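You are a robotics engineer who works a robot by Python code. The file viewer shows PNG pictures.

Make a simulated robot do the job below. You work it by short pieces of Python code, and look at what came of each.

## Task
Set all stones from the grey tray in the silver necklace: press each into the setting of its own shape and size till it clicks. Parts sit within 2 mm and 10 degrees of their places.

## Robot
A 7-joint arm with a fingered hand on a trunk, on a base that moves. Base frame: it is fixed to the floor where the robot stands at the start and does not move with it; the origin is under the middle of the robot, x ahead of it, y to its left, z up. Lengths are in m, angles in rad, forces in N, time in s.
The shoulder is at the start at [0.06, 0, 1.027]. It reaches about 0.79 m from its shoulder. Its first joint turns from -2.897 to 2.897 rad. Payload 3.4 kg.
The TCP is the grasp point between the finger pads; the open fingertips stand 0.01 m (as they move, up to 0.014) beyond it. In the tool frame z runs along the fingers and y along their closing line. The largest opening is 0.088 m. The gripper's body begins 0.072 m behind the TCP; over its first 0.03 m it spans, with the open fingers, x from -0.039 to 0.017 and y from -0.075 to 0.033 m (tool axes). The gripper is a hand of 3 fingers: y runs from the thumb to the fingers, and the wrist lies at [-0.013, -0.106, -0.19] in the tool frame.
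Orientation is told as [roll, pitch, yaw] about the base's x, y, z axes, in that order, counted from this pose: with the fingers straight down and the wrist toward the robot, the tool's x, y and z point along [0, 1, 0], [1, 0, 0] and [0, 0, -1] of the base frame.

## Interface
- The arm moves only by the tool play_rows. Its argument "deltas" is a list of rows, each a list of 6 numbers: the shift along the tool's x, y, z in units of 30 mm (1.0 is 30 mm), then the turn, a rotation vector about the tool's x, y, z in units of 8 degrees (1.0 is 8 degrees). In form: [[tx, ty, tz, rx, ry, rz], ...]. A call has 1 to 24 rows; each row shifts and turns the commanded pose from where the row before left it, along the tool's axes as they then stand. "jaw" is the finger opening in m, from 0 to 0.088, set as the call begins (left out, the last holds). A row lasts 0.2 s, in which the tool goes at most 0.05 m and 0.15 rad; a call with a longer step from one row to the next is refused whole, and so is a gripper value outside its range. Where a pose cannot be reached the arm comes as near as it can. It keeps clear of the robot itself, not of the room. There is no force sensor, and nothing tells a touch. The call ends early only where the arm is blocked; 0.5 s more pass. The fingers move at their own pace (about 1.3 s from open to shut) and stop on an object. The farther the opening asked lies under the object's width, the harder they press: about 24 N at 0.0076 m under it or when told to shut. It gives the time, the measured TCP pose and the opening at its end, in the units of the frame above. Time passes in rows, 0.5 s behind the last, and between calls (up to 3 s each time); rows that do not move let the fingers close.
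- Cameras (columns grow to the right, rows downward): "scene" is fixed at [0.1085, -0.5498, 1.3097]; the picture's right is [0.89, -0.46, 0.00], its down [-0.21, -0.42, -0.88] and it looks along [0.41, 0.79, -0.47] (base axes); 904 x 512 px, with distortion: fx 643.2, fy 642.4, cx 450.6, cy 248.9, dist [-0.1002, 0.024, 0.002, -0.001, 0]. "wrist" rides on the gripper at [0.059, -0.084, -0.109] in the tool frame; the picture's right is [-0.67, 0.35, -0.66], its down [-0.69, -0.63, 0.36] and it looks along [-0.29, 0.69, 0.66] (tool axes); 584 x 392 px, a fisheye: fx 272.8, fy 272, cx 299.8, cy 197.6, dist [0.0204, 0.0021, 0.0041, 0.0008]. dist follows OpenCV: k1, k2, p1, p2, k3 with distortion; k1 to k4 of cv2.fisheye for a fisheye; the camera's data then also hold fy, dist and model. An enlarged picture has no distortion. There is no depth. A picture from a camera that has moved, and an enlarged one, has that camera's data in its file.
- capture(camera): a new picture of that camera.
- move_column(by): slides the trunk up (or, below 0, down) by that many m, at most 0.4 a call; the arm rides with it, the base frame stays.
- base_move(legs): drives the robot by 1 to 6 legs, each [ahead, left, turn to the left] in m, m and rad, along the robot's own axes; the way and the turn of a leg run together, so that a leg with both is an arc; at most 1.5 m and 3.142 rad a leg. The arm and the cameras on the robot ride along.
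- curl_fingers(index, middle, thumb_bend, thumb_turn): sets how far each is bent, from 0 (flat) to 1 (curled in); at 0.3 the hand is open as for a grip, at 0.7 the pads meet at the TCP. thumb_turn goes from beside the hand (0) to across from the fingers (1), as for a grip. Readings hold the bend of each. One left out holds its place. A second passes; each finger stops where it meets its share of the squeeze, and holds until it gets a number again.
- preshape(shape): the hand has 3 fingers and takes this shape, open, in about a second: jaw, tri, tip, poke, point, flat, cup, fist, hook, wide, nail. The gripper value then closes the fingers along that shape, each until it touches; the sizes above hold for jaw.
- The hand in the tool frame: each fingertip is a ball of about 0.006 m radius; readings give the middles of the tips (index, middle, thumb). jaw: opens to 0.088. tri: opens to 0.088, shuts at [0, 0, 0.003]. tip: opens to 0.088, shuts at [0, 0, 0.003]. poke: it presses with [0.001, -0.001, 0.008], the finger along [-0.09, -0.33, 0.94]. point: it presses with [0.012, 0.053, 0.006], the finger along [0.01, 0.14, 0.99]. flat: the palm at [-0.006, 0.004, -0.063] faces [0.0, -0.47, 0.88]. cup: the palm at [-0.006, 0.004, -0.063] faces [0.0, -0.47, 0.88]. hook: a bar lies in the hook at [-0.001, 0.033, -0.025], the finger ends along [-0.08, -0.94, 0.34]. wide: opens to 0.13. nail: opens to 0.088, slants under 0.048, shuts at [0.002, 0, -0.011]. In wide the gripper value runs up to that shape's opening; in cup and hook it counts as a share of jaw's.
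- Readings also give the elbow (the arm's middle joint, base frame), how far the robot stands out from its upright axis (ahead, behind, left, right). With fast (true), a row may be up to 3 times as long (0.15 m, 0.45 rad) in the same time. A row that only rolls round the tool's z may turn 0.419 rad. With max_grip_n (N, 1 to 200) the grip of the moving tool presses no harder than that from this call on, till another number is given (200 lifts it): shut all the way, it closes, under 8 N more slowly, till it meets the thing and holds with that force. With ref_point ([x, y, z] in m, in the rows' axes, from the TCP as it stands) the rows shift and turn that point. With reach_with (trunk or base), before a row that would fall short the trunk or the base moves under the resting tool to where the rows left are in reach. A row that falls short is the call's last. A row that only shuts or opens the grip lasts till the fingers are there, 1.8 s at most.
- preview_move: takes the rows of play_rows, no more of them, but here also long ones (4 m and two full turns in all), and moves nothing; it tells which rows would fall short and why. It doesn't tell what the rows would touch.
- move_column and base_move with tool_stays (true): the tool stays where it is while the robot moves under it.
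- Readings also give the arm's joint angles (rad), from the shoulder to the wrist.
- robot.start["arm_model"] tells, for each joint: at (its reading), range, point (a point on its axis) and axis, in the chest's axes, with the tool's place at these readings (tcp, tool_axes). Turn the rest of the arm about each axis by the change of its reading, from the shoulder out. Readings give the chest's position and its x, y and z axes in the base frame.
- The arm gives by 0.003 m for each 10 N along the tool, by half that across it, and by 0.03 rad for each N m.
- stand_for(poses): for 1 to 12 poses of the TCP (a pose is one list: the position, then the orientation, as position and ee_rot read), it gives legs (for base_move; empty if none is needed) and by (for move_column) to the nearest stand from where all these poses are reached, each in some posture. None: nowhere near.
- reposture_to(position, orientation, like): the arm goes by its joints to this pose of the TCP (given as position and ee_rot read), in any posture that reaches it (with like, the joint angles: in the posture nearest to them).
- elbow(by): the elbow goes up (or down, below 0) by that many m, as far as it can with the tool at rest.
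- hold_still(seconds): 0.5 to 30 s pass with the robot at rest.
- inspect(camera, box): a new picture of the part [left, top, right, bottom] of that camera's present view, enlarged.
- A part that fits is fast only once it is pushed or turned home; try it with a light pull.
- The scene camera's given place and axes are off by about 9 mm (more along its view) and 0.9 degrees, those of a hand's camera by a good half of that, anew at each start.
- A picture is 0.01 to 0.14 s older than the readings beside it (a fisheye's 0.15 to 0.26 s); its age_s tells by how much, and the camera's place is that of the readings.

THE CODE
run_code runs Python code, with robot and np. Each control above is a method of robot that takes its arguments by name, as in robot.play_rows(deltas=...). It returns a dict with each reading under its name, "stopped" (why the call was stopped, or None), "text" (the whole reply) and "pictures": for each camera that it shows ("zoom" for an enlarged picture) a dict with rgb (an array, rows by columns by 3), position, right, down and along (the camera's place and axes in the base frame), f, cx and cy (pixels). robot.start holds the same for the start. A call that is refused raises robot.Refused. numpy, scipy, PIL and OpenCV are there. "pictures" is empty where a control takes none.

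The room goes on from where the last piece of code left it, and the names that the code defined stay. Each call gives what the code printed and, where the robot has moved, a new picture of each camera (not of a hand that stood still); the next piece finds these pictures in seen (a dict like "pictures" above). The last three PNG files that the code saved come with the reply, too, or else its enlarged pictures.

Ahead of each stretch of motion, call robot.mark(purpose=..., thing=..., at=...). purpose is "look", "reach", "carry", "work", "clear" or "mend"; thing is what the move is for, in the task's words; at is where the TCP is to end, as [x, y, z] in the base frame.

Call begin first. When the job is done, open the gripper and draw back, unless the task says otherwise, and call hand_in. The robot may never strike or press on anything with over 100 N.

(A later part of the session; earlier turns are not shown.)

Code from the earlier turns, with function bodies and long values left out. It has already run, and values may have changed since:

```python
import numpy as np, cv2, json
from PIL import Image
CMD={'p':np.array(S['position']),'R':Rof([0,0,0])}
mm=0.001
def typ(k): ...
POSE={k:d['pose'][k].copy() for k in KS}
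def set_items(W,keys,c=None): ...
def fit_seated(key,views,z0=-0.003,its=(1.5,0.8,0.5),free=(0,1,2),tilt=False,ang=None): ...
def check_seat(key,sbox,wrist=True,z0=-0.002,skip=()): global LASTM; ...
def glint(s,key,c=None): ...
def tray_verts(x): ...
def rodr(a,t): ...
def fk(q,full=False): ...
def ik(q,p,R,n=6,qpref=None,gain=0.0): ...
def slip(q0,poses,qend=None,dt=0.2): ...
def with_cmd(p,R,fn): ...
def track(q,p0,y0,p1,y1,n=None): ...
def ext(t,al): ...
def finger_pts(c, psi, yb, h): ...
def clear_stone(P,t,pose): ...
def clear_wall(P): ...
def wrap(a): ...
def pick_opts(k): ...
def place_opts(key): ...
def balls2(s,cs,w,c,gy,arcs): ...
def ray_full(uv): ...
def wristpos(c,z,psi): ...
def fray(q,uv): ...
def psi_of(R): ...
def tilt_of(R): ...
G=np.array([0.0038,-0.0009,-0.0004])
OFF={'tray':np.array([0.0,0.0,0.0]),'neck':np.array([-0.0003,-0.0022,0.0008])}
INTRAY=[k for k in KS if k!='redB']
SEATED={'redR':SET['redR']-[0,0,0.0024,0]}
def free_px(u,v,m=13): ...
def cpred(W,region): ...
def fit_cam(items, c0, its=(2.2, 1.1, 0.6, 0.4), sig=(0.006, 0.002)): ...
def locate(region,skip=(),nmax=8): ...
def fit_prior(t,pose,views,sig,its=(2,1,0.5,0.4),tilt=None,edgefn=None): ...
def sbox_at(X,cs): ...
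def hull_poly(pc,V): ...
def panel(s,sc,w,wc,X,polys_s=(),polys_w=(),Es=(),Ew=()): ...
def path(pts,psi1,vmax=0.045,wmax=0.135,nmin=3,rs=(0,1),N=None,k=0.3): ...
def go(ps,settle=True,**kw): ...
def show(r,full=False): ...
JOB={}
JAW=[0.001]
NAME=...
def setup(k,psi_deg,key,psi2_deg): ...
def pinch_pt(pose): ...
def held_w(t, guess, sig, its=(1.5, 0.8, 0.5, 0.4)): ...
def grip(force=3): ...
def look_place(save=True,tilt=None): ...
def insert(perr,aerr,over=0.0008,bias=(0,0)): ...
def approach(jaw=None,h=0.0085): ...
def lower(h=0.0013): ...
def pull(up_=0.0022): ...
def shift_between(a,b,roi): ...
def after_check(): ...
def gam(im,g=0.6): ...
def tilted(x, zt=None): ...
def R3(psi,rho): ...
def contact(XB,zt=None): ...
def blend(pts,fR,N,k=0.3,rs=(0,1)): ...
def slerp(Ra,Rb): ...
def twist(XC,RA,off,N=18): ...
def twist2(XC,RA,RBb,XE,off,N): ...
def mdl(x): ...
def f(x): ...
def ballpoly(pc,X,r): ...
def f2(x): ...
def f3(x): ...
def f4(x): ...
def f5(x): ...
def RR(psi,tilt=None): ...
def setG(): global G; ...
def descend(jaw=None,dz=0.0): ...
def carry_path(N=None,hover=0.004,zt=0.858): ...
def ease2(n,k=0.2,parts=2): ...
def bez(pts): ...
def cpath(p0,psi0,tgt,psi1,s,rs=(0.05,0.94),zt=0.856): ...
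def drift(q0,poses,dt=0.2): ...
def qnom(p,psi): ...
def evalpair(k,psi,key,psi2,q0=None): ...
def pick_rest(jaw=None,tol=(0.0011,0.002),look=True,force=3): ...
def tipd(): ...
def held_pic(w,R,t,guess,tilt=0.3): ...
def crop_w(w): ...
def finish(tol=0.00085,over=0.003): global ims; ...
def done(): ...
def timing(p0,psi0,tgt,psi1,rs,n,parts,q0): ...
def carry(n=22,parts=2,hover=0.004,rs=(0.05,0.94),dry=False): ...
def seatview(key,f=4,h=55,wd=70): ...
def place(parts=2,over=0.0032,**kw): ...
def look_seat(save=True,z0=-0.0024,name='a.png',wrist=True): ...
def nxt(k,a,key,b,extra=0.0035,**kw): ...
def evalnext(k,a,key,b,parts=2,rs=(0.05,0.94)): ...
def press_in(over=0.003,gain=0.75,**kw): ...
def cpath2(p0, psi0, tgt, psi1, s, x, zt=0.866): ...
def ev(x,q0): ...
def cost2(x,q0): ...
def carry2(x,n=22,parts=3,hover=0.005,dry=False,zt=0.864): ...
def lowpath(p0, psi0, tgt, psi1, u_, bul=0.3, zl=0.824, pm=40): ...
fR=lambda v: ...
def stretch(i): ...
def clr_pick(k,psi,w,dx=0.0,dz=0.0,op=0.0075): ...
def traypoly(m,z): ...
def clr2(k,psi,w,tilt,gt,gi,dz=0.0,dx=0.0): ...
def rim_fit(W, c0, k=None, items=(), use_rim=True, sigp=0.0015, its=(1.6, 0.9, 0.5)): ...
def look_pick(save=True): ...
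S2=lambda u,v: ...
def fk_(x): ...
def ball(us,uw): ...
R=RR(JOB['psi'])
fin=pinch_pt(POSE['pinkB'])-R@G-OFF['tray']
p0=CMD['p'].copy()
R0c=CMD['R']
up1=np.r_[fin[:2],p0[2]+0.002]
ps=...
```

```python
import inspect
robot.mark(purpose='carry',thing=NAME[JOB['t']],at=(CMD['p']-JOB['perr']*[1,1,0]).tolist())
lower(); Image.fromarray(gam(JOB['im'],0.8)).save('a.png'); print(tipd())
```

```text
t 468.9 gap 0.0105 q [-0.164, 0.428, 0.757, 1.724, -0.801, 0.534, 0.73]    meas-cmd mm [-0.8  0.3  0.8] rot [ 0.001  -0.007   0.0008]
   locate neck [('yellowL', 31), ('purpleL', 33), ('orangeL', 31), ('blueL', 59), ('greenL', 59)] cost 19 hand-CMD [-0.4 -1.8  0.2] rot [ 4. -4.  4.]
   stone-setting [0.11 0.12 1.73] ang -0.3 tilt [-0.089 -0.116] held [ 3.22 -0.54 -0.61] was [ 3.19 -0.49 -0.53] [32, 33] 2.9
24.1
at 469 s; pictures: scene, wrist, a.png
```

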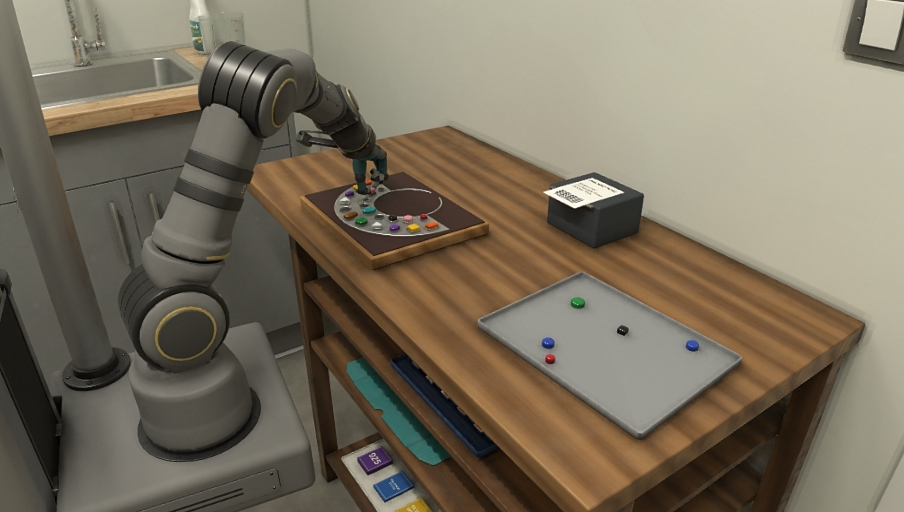

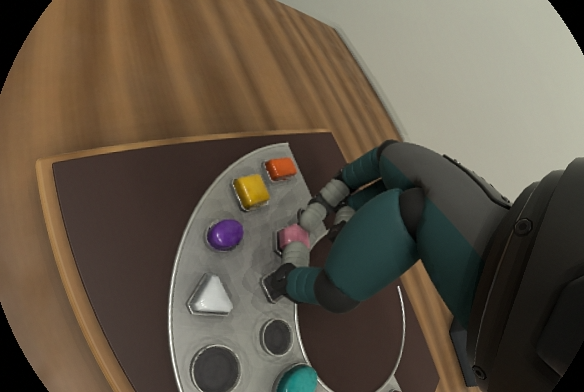

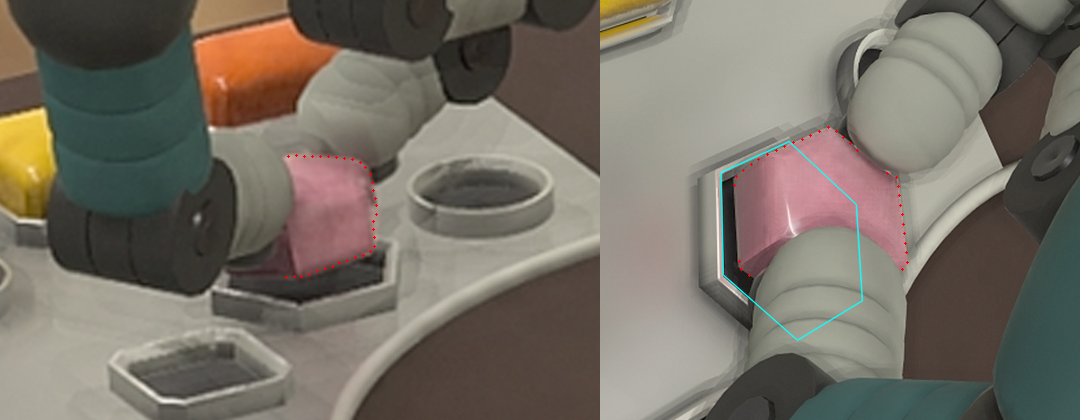

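```python
ok=finish(over=0.0032); print(ok)
```

```text
t 470.8 gap 0.0113 q [-0.175, 0.436, 0.742, 1.73, -0.819, 0.522, 0.745]    meas-cmd mm [ 0.4 -0.4  1.6] rot [ 0.001  -0.008   0.0028]
   locate neck [('yellowL', 31), ('purpleL', 33), ('orangeL', 32), ('blueL', 60), ('greenL', 53)] cost 18 hand-CMD [ 0.2 -1.9  2.3] rot [ 5. -6.  4.]
   seat [-0.06 -0.15 -2.31] ang 0.4 tilt [-0.009 -0.008] [16, 30] 1.7 z only [(np.float64(-2.29), 16), (np.float64(-2.37), 30)] hand over rim [ 3.  -2.3 -4.1]
t 472.4 gap 0.0059 q [-0.169, 0.431, 0.75, 1.723, -0.805, 0.532, 0.733]    meas-cmd mm [-0.5 -0.1  0.8] rot [ 0.001  -0.005   0.0018]
   locate neck [('yellowL', 31), ('purpleL', 31), ('orangeL', 31), ('blueL', 60), ('greenL', 55)] cost 17 hand-CMD [-0.  -1.2  0.6] rot [ 5. -3.  4.]
   seat [ 0.08 -0.06 -2.4 ] ang 0.3 tilt [ 0.002 -0.01 ] [13, 14] 0.7 z only [(np.float64(-2.29), 13), (np.float64(-2.41), 14)] hand over rim [ 2.8 -1.6 -0.2]
   tips 24.1 -> 16.8
True
at 472 s; pictures: scene, wrist, a.png
```

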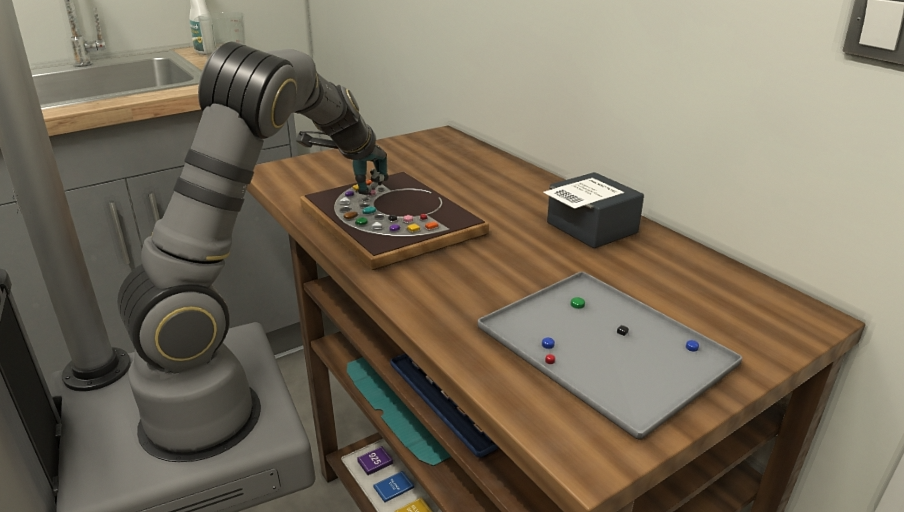

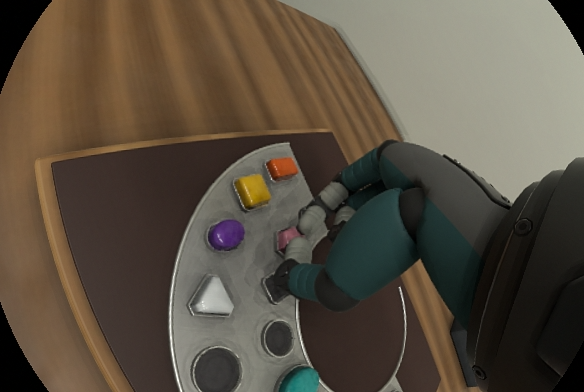

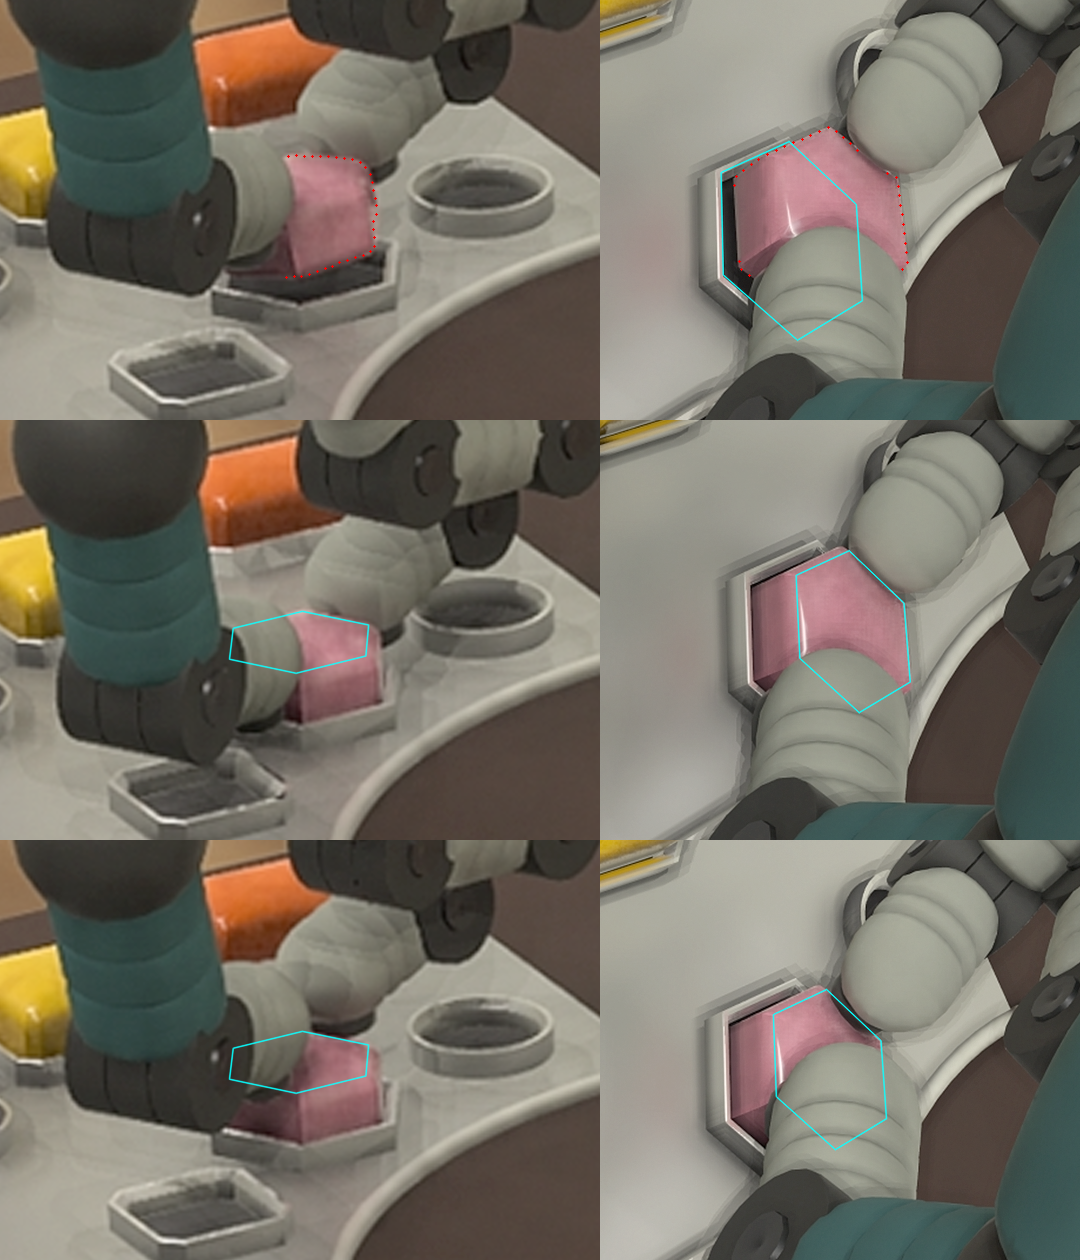

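```python
print(INTRAY,{k:POSE[k].round(4) for k in INTRAY})
for key in ['blueL','blueR','greenL','blackL','redL']:
    print(key,[(round(np.degrees(o['psi'])),round(min(o['cl'].values())*1000,1),min(o['cl'],key=o['cl'].get)) for o in place_opts(key)])
for k in INTRAY:
    print(k,[(round(np.degrees(o['psi'])),round(o['w']*1000,1),clr_pick(k,o['psi'],o['w'],0.003)) for o in pick_opts(k) if -1.7<o['psi']<2.0][::(1 if typ(k)=='black' else 2)])
for a in [('blueB',-50,'blueL',20),('blueB',0,'blueL',20),('blackA',23,'blackL',97.5),('redA',95,'redL',100),('blueA',10,'blueR',40),('greenA',10,'greenL',40)]:
    evalnext(*a)
```

```text
['greenA', 'blueA', 'redA', 'blackA', 'blueB'] {'greenA': array([0.6065, 0.0468, 0.8033, 0.0098]), 'blueA': array([ 0.5162, -0.0127,  0.8033,  0.0165]), 'redA': array([ 0.4998, -0.0415,  0.8033, -0.0087]), 'blackA': array([ 0.6202, -0.0341,  0.8033,  0.397 ]), 'blueB': array([ 0.6795, -0.1018,  0.8033,  0.0006])}
blueL [(0, np.float64(-0.1), 'greenL'), (10, np.float64(-0.0), 'greenL'), (20, np.float64(1.0), 'greenL'), (30, np.float64(2.4), 'greenL'), (40, np.float64(1.9), 'blackL'), (50, np.float64(0.4), 'blackL'), (60, np.float64(-0.4), 'blackL'), (70, np.float64(-0.9), 'teal'), (80, np.float64(-1.1), 'teal'), (90, np.float64(-1.3), 'teal'), (100, np.float64(-1.0), 'teal'), (110, np.float64(-0.8), 'teal'), (-90, np.float64(-0.9), 'teal'), (-80, np.float64(-0.7), 'teal'), (-70, np.float64(-0.2), 'teal'), (-60, np.float64(1.2), 'teal'), (-50, np.float64(0.5), 'whiteL'), (-40, np.float64(1.2), 'whiteL'), (-30, np.float64(2.4), 'whiteL'), (-20, np.float64(1.2), 'greenL'), (-10, np.float64(0.1), 'greenL')]
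blueR [(0, np.float64(0.4), 'greenR'), (10, np.float64(-0.1), 'greenR'), (20, np.float64(-0.1), 'greenR'), (30, np.float64(0.5), 'greenR'), (40, np.float64(1.6), 'greenR'), (50, np.float64(1.6), 'whiteR'), (60, np.float64(0.6), 'whiteR'), (70, np.float64(1.0), 'whiteR'), (80, np.float64(0.3), 'teal'), (90, np.float64(-0.5), 'teal'), (100, np.float64(-0.9), 'teal'), (110, np.float64(-0.9), 'teal'), (-90, np.float64(-1.0), 'teal'), (-80, np.float64(-1.2), 'teal'), (-70, np.float64(-1.2), 'teal'), (-60, np.float64(-1.0), 'teal'), (-50, np.float64(-0.6), 'blackR'), (-40, np.float64(0.0), 'blackR'), (-30, np.float64(1.1), 'blackR'), (-20, np.float64(3.2), 'blackR'), (-10, np.float64(1.5), 'greenR')]
greenL [(0, np.float64(1.0), 'blueL'), (10, np.float64(1.3), 'blueL'), (20, np.float64(3.1), 'blueL'), (30, np.float64(6.5), 'blueL'), (40, np.float64(4.0), 'whiteL'), (50, np.float64(1.4), 'whiteL'), (60, np.float64(0.6), 'whiteL'), (70, np.float64(-0.4), 'brown'), (80, np.float64(-0.8), 'brown'), (90, np.float64(-0.8), 'brown'), (100, np.float64(-0.5), 'brown'), (110, np.float64(0.1), 'brown'), (-90, np.float64(-0.1), 'brown'), (-80, np.float64(0.3), 'brown'), (-70, np.float64(1.2), 'brown'), (-60, np.float64(3.2), 'brown'), (-50, np.float64(3.0), 'teal'), (-40, np.float64(2.7), 'teal'), (-30, np.float64(3.8), 'teal'), (-20, np.float64(3.4), 'blueL'), (-10, np.float64(1.5), 'blueL')]
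blackL [(7, np.float64(1.4), 'whiteL'), (97, np.float64(2.0), 'blueL'), (-83, np.float64(2.2), 'purpleL')]
redL [(0, np.float64(0.2), 'pinkL'), (10, np.float64(-0.6), 'pinkL'), (20, np.float64(-1.0), 'pinkL'), (30, np.float64(-1.0), 'pinkL'), (40, np.float64(-0.8), 'pinkL'), (50, np.float64(0.4), 'pinkL'), (60, np.float64(2.4), 'pinkL'), (70, np.float64(4.5), 'pinkL'), (80, np.float64(4.0), 'orangeL'), (90, np.float64(2.5), 'orangeL'), (100, np.float64(2.4), 'orangeL'), (110, np.float64(2.7), 'orangeL'), (-90, np.float64(0.6), 'orangeL'), (-80, np.float64(0.6), 'orangeL'), (-70, np.float64(0.7), 'orangeL'), (-60, np.float64(0.9), 'orangeL'), (-50, np.float64(1.5), 'orangeL'), (-40, np.float64(2.3), 'yellowL'), (-30, np.float64(1.6), 'yellowL'), (-20, np.float64(1.8), 'yellowL'), (-10, np.float64(2.1), 'pinkL')]
greenA [(0, np.float64(19.8), (np.float64(28.5), np.float64(65.7))), (20, np.float64(19.8), (np.float64(29.2), np.float64(60.3))), (40, np.float64(19.8), (np.float64(27.3), np.float64(56.8))), (60, np.float64(19.8), (np.float64(19.8), np.float64(46.2))), (80, np.float64(19.8), (np.float64(15.3), np.float64(38.2))), (-90, np.float64(19.8), (np.float64(9.8), np.float64(39.6))), (-70, np.float64(19.8), (np.float64(8.8), np.float64(38.3))), (-50, np.float64(19.8), (np.float64(10.2), np.float64(45.5))), (-30, np.float64(19.8), (np.float64(15.5), np.float64(55.8))), (-10, np.float64(19.8), (np.float64(24.3), np.float64(63.2)))]
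blueA [(0, np.float64(15.9), (np.float64(3.1), np.float64(19.9))), (20, np.float64(15.8), (np.float64(2.2), np.float64(10.8))), (40, np.float64(15.8), (np.float64(3.2), np.float64(2.5))), (60, np.float64(15.9), (np.float64(7.5), np.float64(-0.6))), (80, np.float64(15.8), (np.float64(15.3), np.float64(0.2))), (-90, np.float64(15.9), (np.float64(31.3), np.float64(9.3))), (-70, np.float64(15.8), (np.float64(28.1), np.float64(17.2))), (-50, np.float64(15.8), (np.float64(17.5), np.float64(22.9))), (-30, np.float64(15.9), (np.float64(9.2), np.float64(26.3))), (-10, np.float64(15.8), (np.float64(4.2), np.float64(22.6)))]
redA [(0, np.float64(11.9), (np.float64(-2.0), np.float64(12.6))), (20, np.float64(11.9), (np.float64(-2.4), np.float64(6.5))), (40, np.float64(11.9), (np.float64(-2.1), np.float64(1.2))), (60, np.float64(11.9), (np.float64(-1.5), np.float64(0.6))), (80, np.float64(11.9), (np.float64(0.4), np.float64(4.1))), (-90, np.float64(11.9), (np.float64(10.6), np.float64(1.1))), (-70, np.float64(11.9), (np.float64(7.6), np.float64(7.7))), (-50, np.float64(11.9), (np.float64(0.7), np.float64(14.5))), (-30, np.float64(11.9), (np.float64(-1.0), np.float64(18.0))), (-10, np.float64(11.9), (np.float64(-1.9), np.float64(15.1)))]
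blackA [(23, np.float64(11.8), (np.float64(36.5), np.float64(61.6))), (-67, np.float64(11.8), (np.float64(53.8), np.float64(34.6)))]
blueB [(0, np.float64(15.9), (np.float64(-1.0), np.float64(54.3))), (20, np.float64(15.8), (np.float64(-0.8), np.float64(65.1))), (40, np.float64(15.8), (np.float64(0.2), np.float64(70.2))), (60, np.float64(15.9), (np.float64(3.3), np.float64(66.1))), (80, np.float64(15.8), (np.float64(10.8), np.float64(58.7))), (-90, np.float64(15.9), (np.float64(5.3), np.float64(53.7))), (-70, np.float64(15.8), (np.float64(11.5), np.float64(44.1))), (-50, np.float64(15.8), (np.float64(3.7), np.float64(40.5))), (-30, np.float64(15.9), (np.float64(0.2), np.float64(43.0))), (-10, np.float64(15.8), (np.float64(-0.8), np.float64(49.8)))]
blueB      -50 blueL      20.0 down 0.005 end [ 0.076  0.085 -0.03 ] margin 0.55 q0 [ 0.4  0.8  0.2  1.  -0.7  0.8  1. ] q1 [-0.2  0.2  0.7  1.9 -0.9  0.6  1.1]
blueB        0 blueL      20.0 down 0.008 end [ 0.051  0.113 -0.094] margin 0.53 q0 [ 0.8  1.   0.7  1.  -0.4  0.7 -0.3] q1 [ 0.   0.3  1.   1.9 -1.   0.7  1.2]
blackA      23 blackL     97.5 down 0.000 end [-0.053  0.065 -0.027] margin 0.8 q0 [ 1.1  0.9  1.   1.4 -0.3  0.7 -0.7] q1 [ 0.3  0.9  1.3  1.5 -0.3  0.9 -0.9]
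redA        95 redL      100.0 down 0.003 end [-0.108 -0.029 -0.016] margin 0.34 q0 [ 1.2  1.2  1.4  1.2 -0.5  1.7 -1.7] q1 [ 0.   1.1  1.3  1.2 -0.5  1.1 -0.9]
blueA       10 blueR      40.0 down 0.023 end [-0.022  0.053 -0.009] margin 0.36 q0 [ 0.9  0.2  0.4  2.   0.7  0.5 -1.2] q1 [ 0.5  0.1  1.2  2.1 -0.2  0.4  0.1]
greenA      10 greenL     40.0 down 0.017 end [ 0.01   0.072 -0.109] margin 0.45 q0 [ 0.9  0.5  0.8  1.7 -0.3  0.4 -0.3] q1 [ 1.  -0.4  1.6  2.1  0.8  0.5 -0.5]
at 472 s; pictures: none, as the robot has not moved
```

```python
for a in [-70,-60,-55,70,80]:
    for b in [10,20,30,40]:
        evalnext('blueB',a,'blueL',b)
print([clr_pick('blueB',np.radians(a),0.0158,0.003) for a in (-70,-65,-60,-55,-50,60,65,70,75)])
```

```text
blueB      -70 blueL      10.0 down 0.003 end [ 0.103  0.077 -0.03 ] margin 0.59 q0 [ 0.3  1.   0.2  0.8 -0.8  1.1  1.3] q1 [-0.3  0.3  0.7  1.9 -0.9  0.7  1.4]
blueB      -70 blueL      20.0 down 0.005 end [ 0.096  0.083 -0.031] margin 0.56 q0 [ 0.3  1.   0.2  0.8 -0.8  1.1  1.3] q1 [-0.2  0.2  0.7  1.9 -0.9  0.6  1.1]
blueB      -70 blueL      30.0 down 0.006 end [ 0.09   0.086 -0.031] margin 0.54 q0 [ 0.3  1.   0.2  0.8 -0.8  1.1  1.3] q1 [-0.2  0.2  0.7  2.  -0.7  0.5  0.8]
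blueB      -70 blueL      40.0 down 0.008 end [ 0.085  0.085 -0.029] margin 0.53 q0 [ 0.3  1.   0.2  0.8 -0.8  1.1  1.3] q1 [-0.1  0.2  0.7  2.  -0.4  0.4  0.4]
blueB      -60 blueL      10.0 down 0.004 end [ 0.092  0.077 -0.028] margin 0.58 q0 [ 0.3  0.9  0.2  0.9 -0.8  0.9  1.1] q1 [-0.3  0.3  0.7  1.9 -1.   0.8  1.4]
blueB      -60 blueL      20.0 down 0.005 end [ 0.084  0.084 -0.03 ] margin 0.55 q0 [ 0.3  0.9  0.2  0.9 -0.8  0.9  1.1] q1 [-0.2  0.2  0.7  1.9 -0.9  0.6  1.1]
blueB      -60 blueL      30.0 down 0.005 end [ 0.076  0.087 -0.031] margin 0.54 q0 [ 0.3  0.9  0.2  0.9 -0.8  0.9  1.1] q1 [-0.1  0.2  0.7  2.  -0.7  0.5  0.8]
blueB      -60 blueL      40.0 down 0.006 end [ 0.068  0.086 -0.031] margin 0.53 q0 [ 0.3  0.9  0.2  0.9 -0.8  0.9  1.1] q1 [-0.   0.2  0.8  2.  -0.5  0.4  0.4]
blueB      -55 blueL      10.0 down 0.004 end [ 0.088  0.078 -0.028] margin 0.58 q0 [ 0.4  0.9  0.2  1.  -0.7  0.9  1. ] q1 [-0.3  0.3  0.7  1.9 -1.   0.8  1.4]
blueB      -55 blueL      20.0 down 0.005 end [ 0.079  0.084 -0.03 ] margin 0.55 q0 [ 0.4  0.9  0.2  1.  -0.7  0.9  1. ] q1 [-0.2  0.2  0.7  1.9 -0.9  0.6  1.1]
blueB      -55 blueL      30.0 down 0.004 end [ 0.07   0.088 -0.032] margin 0.53 q0 [ 0.4  0.9  0.2  1.  -0.7  0.9  1. ] q1 [-0.1  0.2  0.8  2.  -0.7  0.5  0.8]
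blueB      -55 blueL      40.0 down 0.005 end [ 0.062  0.088 -0.033] margin 0.53 q0 [ 0.4  0.9  0.2  1.  -0.7  0.9  1. ] q1 [-0.   0.2  0.8  2.  -0.5  0.4  0.4]
blueB       70 blueL      10.0 down 41832.127 end [ 4016.705 22048.817 41632.111] margin -144.7 q0 [ 11.5   0.6 -15.1  10.3  -7.6   0.3  -0.4] q1 [  93.7   27.1 -101.  -139.6  -15.7  -14.6  -15. ]
blueB       70 blueL      20.0 down 134749.050 end [ 25600.185  13895.83  133942.116] margin -226.58 q0 [ 11.5   0.6 -15.1  10.3  -7.6   0.3  -0.4] q1 [ 109.6  -31.6 -228.8  215.6    5.5   63.4   45.1]
blueB       70 blueL      30.0 down 21959.222 end [-7895.781   -68.897 21957.046] margin -198.57 q0 [ 11.5   0.6 -15.1  10.3  -7.6   0.3  -0.4] q1 [  21.2  -64.9    9.4  -76.9 -195.   -86.1   31.6]
blueB       70 blueL      40.0 down 62128.516 end [46206.033 18807.075 61221.081] margin -142.34 q0 [ 11.5   0.6 -15.1  10.3  -7.6   0.3  -0.4] q1 [-136.6   29.8   23.   -14.   -95.3  -55.    18.3]
blueB       80 blueL      10.0 down 22112.940 end [-2323.895 11643.113 22110.88 ] margin -235.32 q0 [-53.   12.8  94.8  38.6 -16.3   7.4  66.7] q1 [ 57.9 230.7 170.7 228.1 190.2 -55.1 -81.8]
blueB       80 blueL      20.0 down 54805.863 end [-6991.241 36685.479 54805.863] margin -251.02 q0 [-53.   12.8  94.8  38.6 -16.3   7.4  66.7] q1 [ 143.7  207.5  106.8   83.6  197.3 -132.5   48.1]
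blueB       80 blueL      30.0 down 51878.363 end [15293.428 14716.615 50635.524] margin -317.08 q0 [-53.   12.8  94.8  38.6 -16.3   7.4  66.7] q1 [  33.3  249.1  189.   121.3  253.9  -35.7 -314.3]
blueB       80 blueL      40.0 down 1561.322 end [3785.875 2156.088  937.539] margin -245.12 q0 [-53.   12.8  94.8  38.6 -16.3   7.4  66.7] q1 [ 131.9  246.7  124.6  143.    23.  -102.1  -77.9]
[(np.float64(11.5), np.float64(44.2)), (np.float64(9.3), np.float64(42.2)), (np.float64(7.3), np.float64(40.8)), (np.float64(5.4), np.float64(40.4)), (np.float64(3.8), np.float64(40.6)), (np.float64(3.3), np.float64(66.1)), (np.float64(4.9), np.float64(65.1)), (np.float64(6.7), np.float64(63.5)), (np.float64(8.7), np.float64(61.1))]
at 472 s; pictures: none, as the robot has not moved
```

```python
GX,GZ,TILT=3.0,-0.9,-0.03; OFF['tray']=np.array([-0.0012,0.0002,-0.0024])
ok=nxt('blueB',-55,'blueL',25,tol=(0.0008,0.002)); print(ok)
```

```text
blueB -> blueL psi [-55.  25.] w 15.9 wall 9.8 tray nbrs []
   rows 22 max dq 0.14 margin 0.68 every row is in reach

t 477.9 gap 0.0184 q [0.396, 0.869, 0.251, 0.963, -0.78, 0.901, 1.044]    meas-cmd mm [ 0.2  1.6 -3.2] rot [0.001  0.003  0.0019]
   no landmarks
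   locate tray [] cost 0 hand-CMD [-1.2  0.2 -2.4] rot [-0.  0. -0.]
   rim fit: rims [7, 7, 7] stones [34] cost 0.9 rim bias -0.17 hand-CMD [-0.2  1.3 -3.4]
   stone-map [-0.03 -0.11 -0.14] 0.0 [33, 57] 1.1
   to go [-1.05 -1.24 -7.67] dpsi 0.0
   after pinkL z -2.4 0 0.0
t 479.8 gap 0.0184 q [0.396, 0.871, 0.243, 0.983, -0.785, 0.88, 1.058]    meas-cmd mm [ 1.6  0.4 -1.4] rot [0.004  0.004  0.0039]
   no landmarks
   locate tray [] cost 0 hand-CMD [-0.2  1.3 -3.4] rot [0. 0. 0.]
   rim fit: rims [7, 7, 7] stones [36] cost 0.6 rim bias -0.16 hand-CMD [-0.2  1.6 -3.2]
   stone-map [-0.01 -0.14 -0.14] 0.0 [38, 37] 1.1
   to go [ 0.01 -0.29 -0.2 ] dpsi 0.0
   in tool axes [-0.15  0.24  0.2 ]
t 481.0 gap 0.0098 q [0.396, 0.871, 0.243, 0.983, -0.785, 0.881, 1.058]    meas-cmd mm [ 1.6  0.4 -1.2] rot [0.004  0.004  0.0039]
   before [ 2.85 -0.16 -0.7 ] 55.1 gripped [ 3.12 -0.42 -0.75] 55.1 30 1.1
   tips 23.8
True
at 481 s; pictures: scene, wrist, b.png, a.png
```

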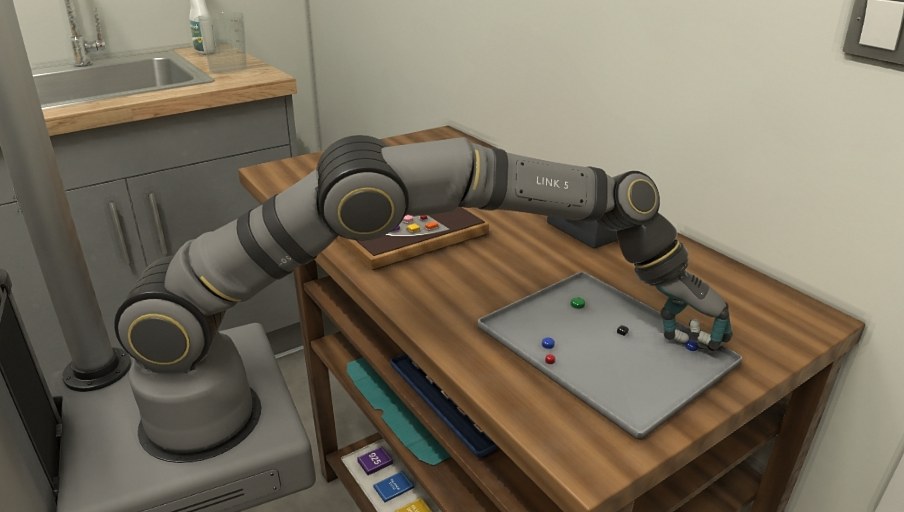

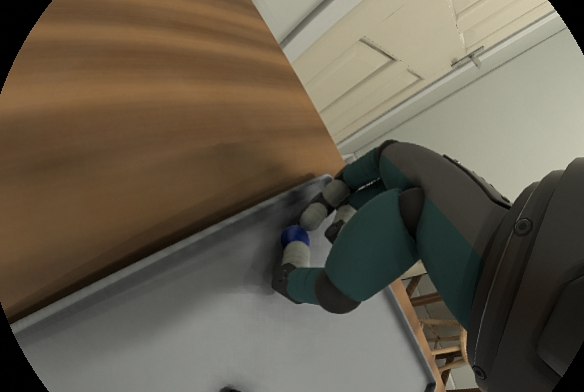

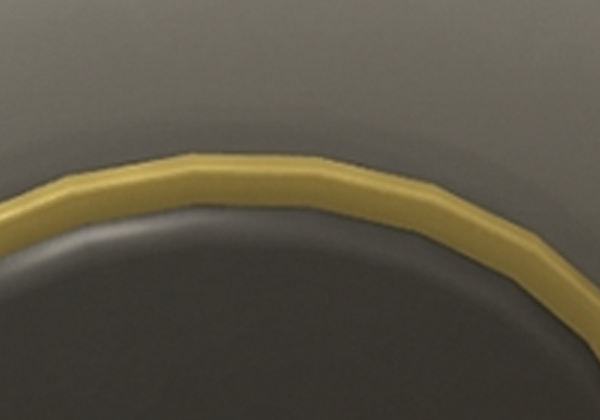

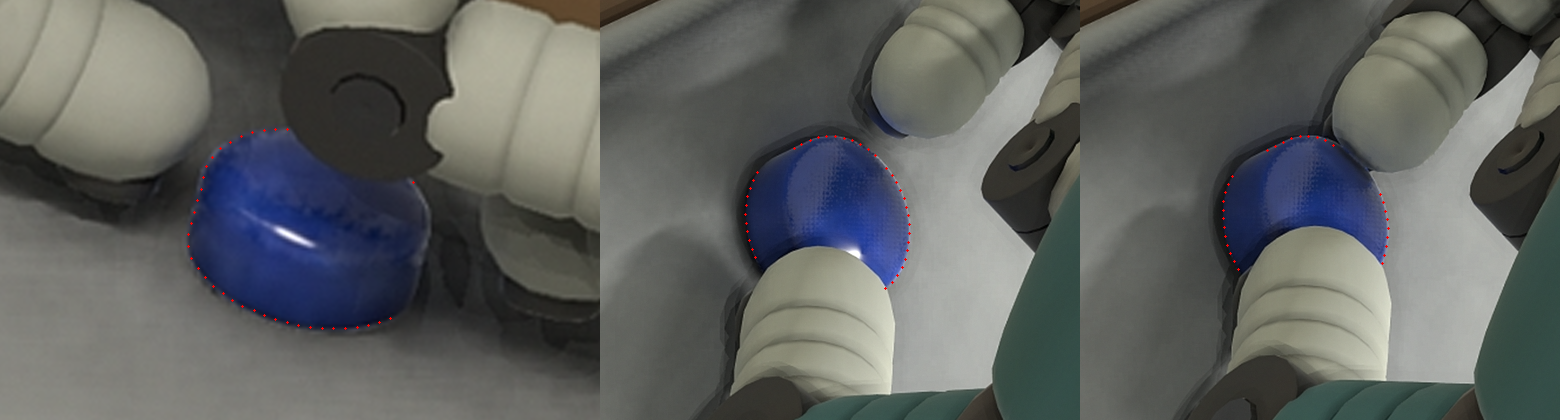

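```python
OFF['neck']=np.array([-0.0003,-0.0010,-0.0001]); ok=place(parts=2,over=0.0032); print(ok)
```

```text
model down 0.005 end [ 0.075  0.085 -0.032] dq 0.09 margin 0.53 qend [-0.1   0.21  0.78  1.96 -0.84  0.53  1.02]
t 485.9 gap 0.0091 q [0.328, 0.166, 0.499, 1.901, -0.684, 0.569, 0.929]    meas-cmd mm [ 0.5  0.1 -1.6] rot [-0.001   0.003   0.0014]
t 491.4 gap 0.0091 q [-0.075, 0.209, 0.805, 1.955, -0.824, 0.531, 1.0]    meas-cmd mm [-1.4 -1.2  0.8] rot [0.002  0.001  0.0037]
   held [ 3.05 -0.5  -0.83] [ 0.01 -0.03 -0.  ]
   held [ 3.55 -0.17  0.2 ] [-0.03 -0.02 -0.  ]
   held [ 3.89 -0.77 -0.3 ] [ 0.01 -0.02 -0.  ]
   locate neck [('blackL', 58), ('greenL', 60), ('brown', 27), ('pinkL', 32), ('purpleL', 33), ('greenR', 29), ('redL', 57), ('blackR', 30)] cost 36 hand-CMD [-1.1 -1.9  0.6] rot [2. 1. 5.]
   stone-setting [-1.56 -0.24  5.08] ang 0.0 tilt [ 0.018 -0.002] held [ 4.04 -0.81 -0.41] was [ 3.12 -0.42 -0.75] [41, 42] 3.4
t 493.4 gap 0.0092 q [-0.084, 0.225, 0.792, 1.953, -0.846, 0.525, 1.016]    meas-cmd mm [-0.2 -1.4  0. ] rot [0.002  0.003  0.0037]
   locate neck [('blackL', 50), ('greenL', 60), ('brown', 27), ('pinkL', 32), ('purpleL', 33), ('greenR', 28), ('redL', 57), ('blackR', 29)] cost 30 hand-CMD [-0.4 -1.8  0.3] rot [2. 1. 5.]
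   stone-setting [0.72 0.05 0.98] ang 0.0 tilt [ 0.017 -0.001] held [ 4.02 -0.79 -0.36] was [ 4.04 -0.81 -0.41] [41, 38] 2.9
t 495.3 gap 0.0103 q [-0.096, 0.232, 0.782, 1.962, -0.873, 0.517, 1.042]    meas-cmd mm [0.2 0.9 1.8] rot [ 0.004  -0.002   0.0027]
   locate neck [('blackL', 59), ('greenL', 60), ('brown', 26), ('pinkL', 32), ('purpleL', 33), ('greenR', 29), ('redL', 57), ('blackR', 30)] cost 35 hand-CMD [-0.5 -1.6  2.5] rot [ 3. -0.  4.]
   seat [ 0.   -0.07 -2.32] ang  tilt [-0.019  0.001] [20, 25] 1.8 z only [(np.float64(-2.36), 20), (np.float64(-2.31), 25)] hand over rim [ 2.5 -3.  -3.8]
t 496.6 gap 0.0087 q [-0.094, 0.227, 0.787, 1.957, -0.859, 0.524, 1.031]    meas-cmd mm [-1.3  1.2 -0.6] rot [0.004  0.003  0.0037]
   locate neck [('blackL', 50), ('greenL', 60), ('brown', 26), ('pinkL', 32), ('purpleL', 33), ('greenR', 29), ('redL', 57), ('blackR', 31)] cost 32 hand-CMD [-0.8 -1.1 -1. ] rot [1. 2. 4.]
   seat [-0.01 -0.04 -2.3 ] ang  tilt [-0.024 -0.002] [21, 24] 1.8 z only [(np.float64(-2.36), 21), (np.float64(-2.29), 25)] hand over rim [ 2.2 -2.6 -1.6]
   tips 23.8 -> 24.1
True
at 497 s; pictures: scene, wrist, b.png, a.png
```

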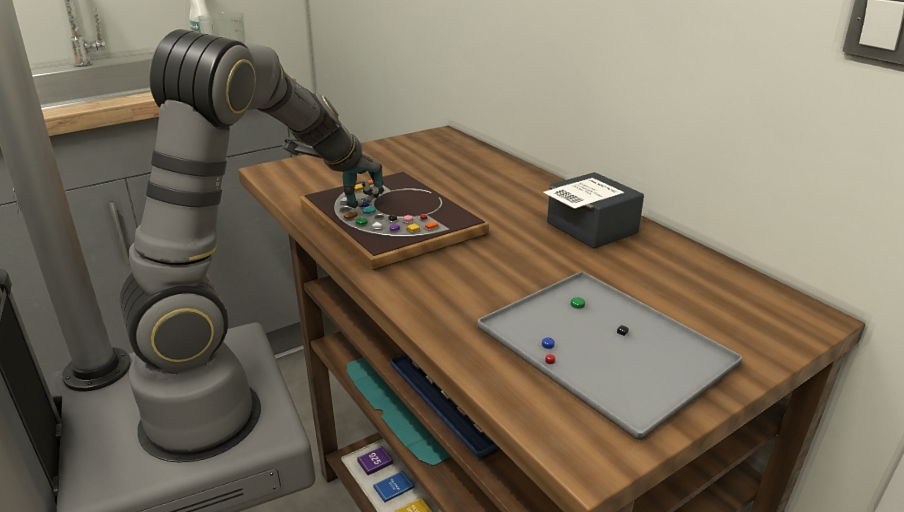

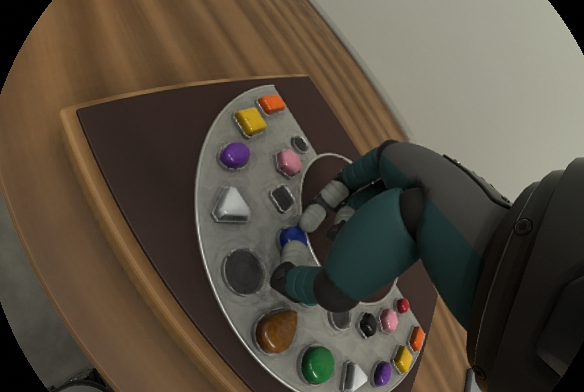

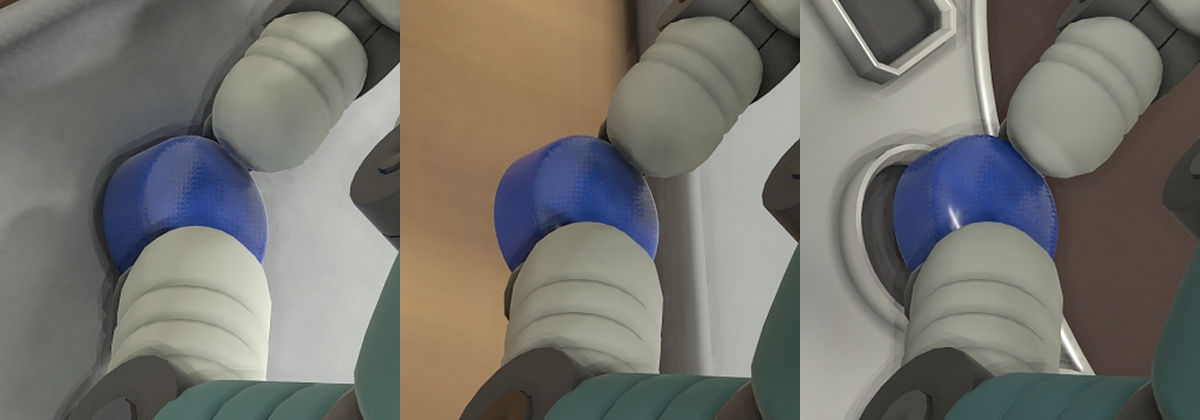

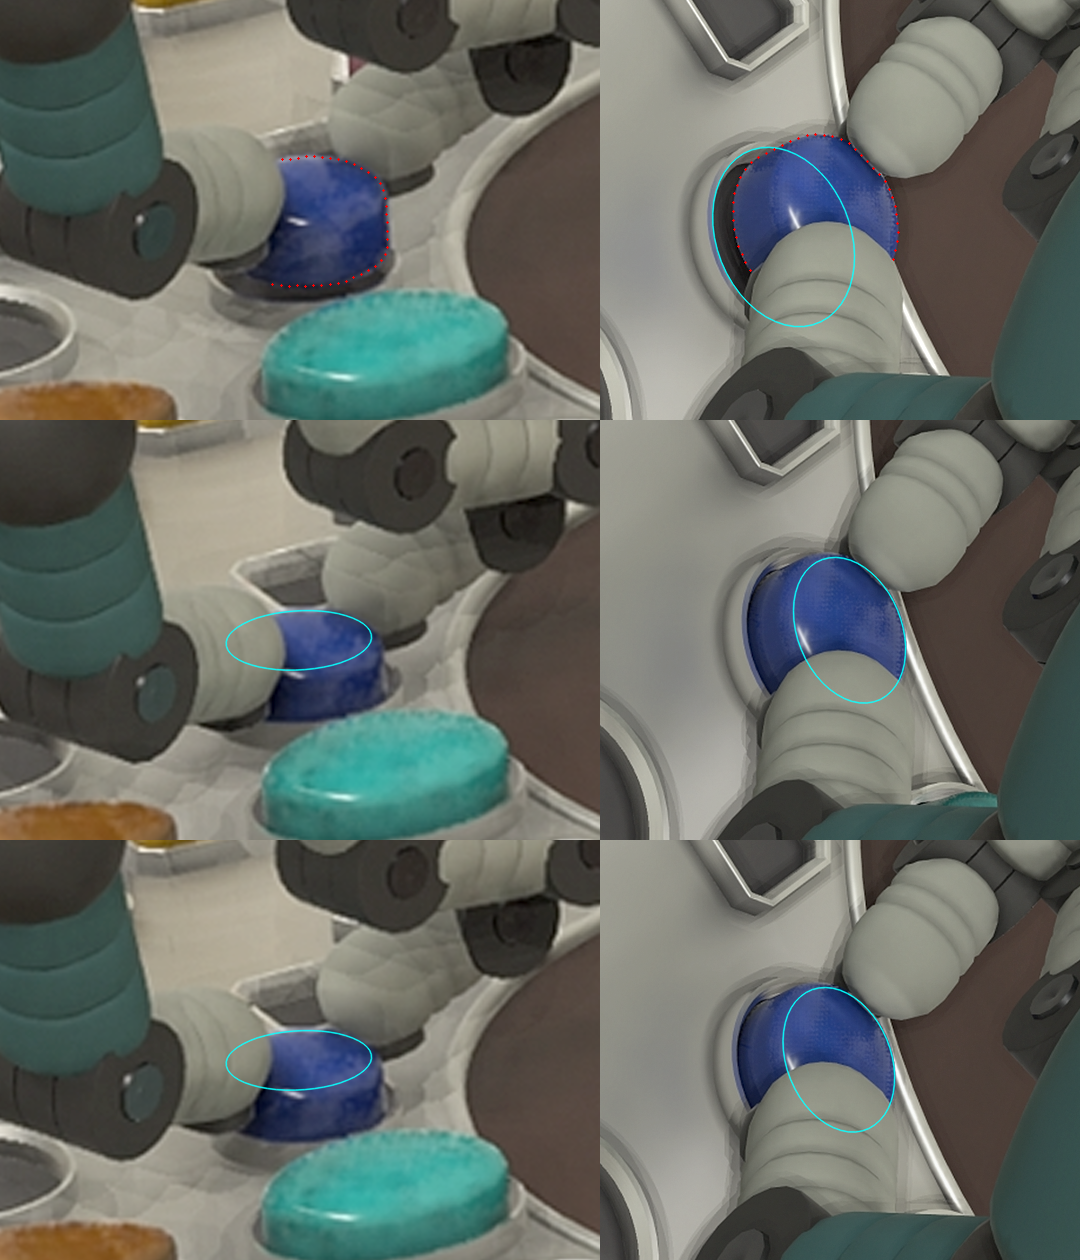

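```python
p0=CMD['p'].copy(); robot.mark(purpose='work',thing=NAME[JOB['t']],at=(p0+[0,0,0.002]).tolist())
go([(p0+[0,0,0.002],CMD['R'])]); x=look_seat(False); print(tipd()); Image.fromarray(gam(JOB['im'],0.8)).save('a.png')
for a in [('blackA',23,'blackL',97.5),('blackA',-67,'blackL',7.5),('blackA',23,'blackL',7.5),('redA',-70,'redL',-10),('redA',-80,'redL',-10),('blueA',-20,'blueR',45),('blueA',-50,'blueR',45),('blueA',-50,'blueR',-20),('greenA',-20,'greenL',30),('greenA',-40,'greenL',30),('greenA',-10,'greenL',30)]:
    evalnext(*a)
```

```text
t 498.3 gap 0.0 q [-0.086, 0.22, 0.792, 1.955, -0.841, 0.527, 1.014]    meas-cmd mm [-0.3 -0.2  0.8] rot [0.004  0.003  0.0037]
   locate neck [('blackL', 50), ('greenL', 60), ('brown', 26), ('pinkL', 32), ('purpleL', 33), ('greenR', 29), ('redL', 57), ('blackR', 30)] cost 30 hand-CMD [-0.7 -1.4  0.3] rot [2. 1. 4.]
   seat [ 0.17  0.04 -2.81] ang  tilt [-0.012  0.023] [13, 8] 1.5 z only [(np.float64(-2.83), 13), (np.float64(-2.27), 8)] hand over rim [ 2.3 -2.9  1.6]
10.2
blackA      23 blackL     97.5 down 0.001 end [-0.049  0.065 -0.029] margin 0.8 q0 [ 0.8  0.7  0.5  1.4  0.3  0.7 -1.1] q1 [ 0.1  0.6  0.9  1.5  0.2  0.8 -1.2]
blackA     -67 blackL      7.5 down 0.003 end [ 0.062  0.051 -0.014] margin 0.63 q0 [ 0.3  0.6  0.3  1.4 -0.9  1.   1.5] q1 [-0.3  0.4  0.8  1.8 -1.1  0.9  1.5]
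blackA      23 blackL      7.5 down 0.027 end [ 0.028  0.071 -0.009] margin 0.53 q0 [ 0.8  0.7  0.5  1.4  0.3  0.7 -1.1] q1 [-0.3  0.4  0.7  1.8 -1.   0.9  1.4]
redA       -70 redL      -10.0 down 0.002 end [ 0.074  0.064 -0.029] margin 0.51 q0 [ 0.5  0.2  0.4  2.  -1.   0.8  1.7] q1 [-0.4  0.7  0.8  1.3 -1.2  1.2  1.6]
redA       -80 redL      -10.0 down 0.002 end [ 0.077  0.056 -0.025] margin 0.57 q0 [ 0.5  0.3  0.3  1.9 -0.9  1.   1.8] q1 [-0.4  0.7  0.8  1.3 -1.2  1.2  1.6]
blueA      -20 blueR      45.0 down 0.003 end [-0.007  0.052 -0.001] margin 0.32 q0 [ 0.4  0.1  0.1  2.1 -0.1  0.2  0.1] q1 [-0.1  0.1  0.5  2.1  0.3  0.4 -0.4]
blueA      -50 blueR      45.0 down 0.012 end [0.008 0.024 0.009] margin 0.31 q0 [ 0.5  0.2  0.4  2.1 -1.   0.6  1.4] q1 [-0.3  0.1  0.3  2.1  0.3  0.4 -0.5]
blueA      -50 blueR     -20.0 down 0.005 end [ 0.04   0.04  -0.008] margin 0.42 q0 [ 0.5  0.2  0.4  2.1 -1.   0.6  1.4] q1 [-0.1  0.3  0.9  1.9 -1.   1.1  1.8]
greenA     -20 greenL     30.0 down 0.008 end [ 0.03   0.051 -0.017] margin 0.43 q0 [ 0.4  0.4  0.3  1.8 -0.7  0.4  0.8] q1 [ 0.   0.1  1.   2.1 -0.7  0.5  0.9]
greenA     -40 greenL     30.0 down 0.005 end [ 0.037  0.042 -0.012] margin 0.44 q0 [ 0.3  0.4  0.3  1.7 -0.9  0.7  1.3] q1 [-0.1  0.1  0.8  2.1 -0.7  0.5  0.9]
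greenA     -10 greenL     30.0 down 0.012 end [ 0.028  0.053 -0.022] margin 0.43 q0 [ 0.5  0.4  0.4  1.8 -0.4  0.3  0.3] q1 [ 0.2  0.1  1.1  2.1 -0.8  0.5  1. ]
at 498 s; pictures: scene, wrist, a.png
```

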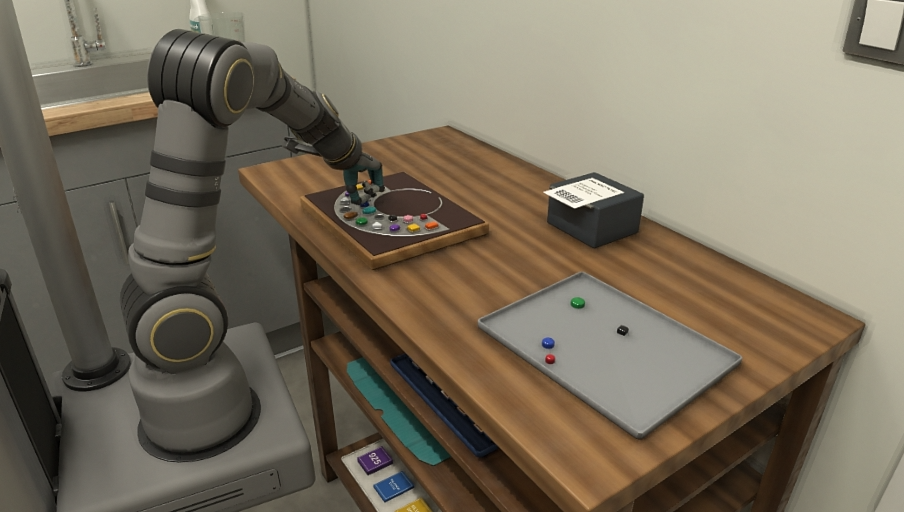

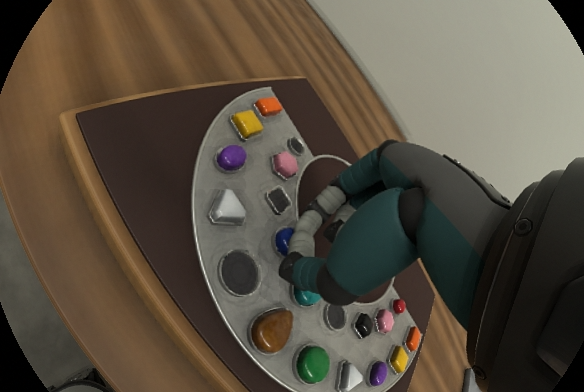

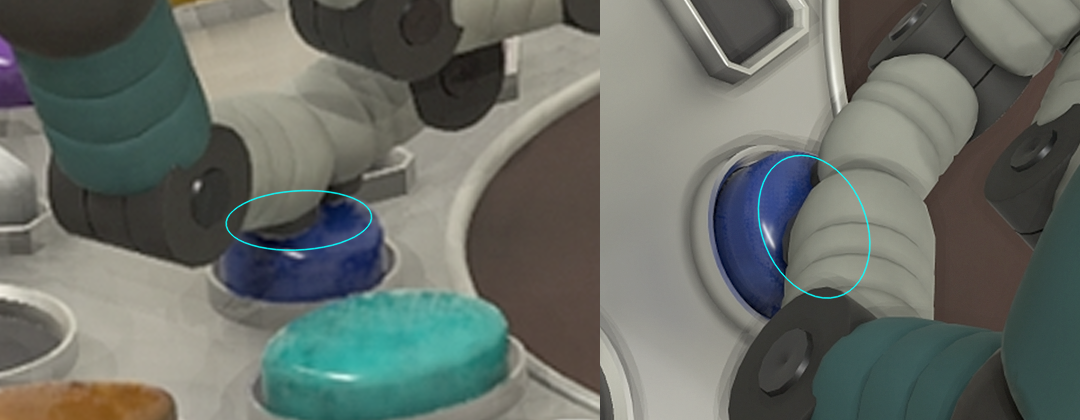

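```python
GX,GZ,TILT=3.0,-0.9,-0.03; OFF['tray']=np.array([-0.0003,0.0005,-0.0025])
ok=nxt('greenA',-30,'greenL',30,tol=(0.0008,0.002)); print(ok)
```

```text
greenA -> greenL psi [-30.  30.] w 19.8 wall 17.6 tray nbrs []
   rows 16 max dq 0.08 margin 0.54 every row is in reach

t 502.4 gap 0.0229 q [0.38, 0.393, 0.354, 1.733, -0.829, 0.541, 1.047]    meas-cmd mm [ 4.2  0.  -0.7] rot [ 0.005  -0.001   0.0046]
   no landmarks
   locate tray [] cost 0 hand-CMD [-0.3  0.5 -2.5] rot [ 0. -0. -0.]
   rim fit: rims [7, 7, 7] stones [33] cost 3.0 rim bias -0.31 hand-CMD [ 2.8 -0.3 -2.5]
   stone-map [ 0.02 -0.09 -0.13] 0.0 [35, 54] 2.1
   to go [-3.07  0.74 -8.6 ] dpsi 0.0
   after blueL z -2.42 33 1.1
False
at 502 s; pictures: scene, wrist, b.png, a.png
```

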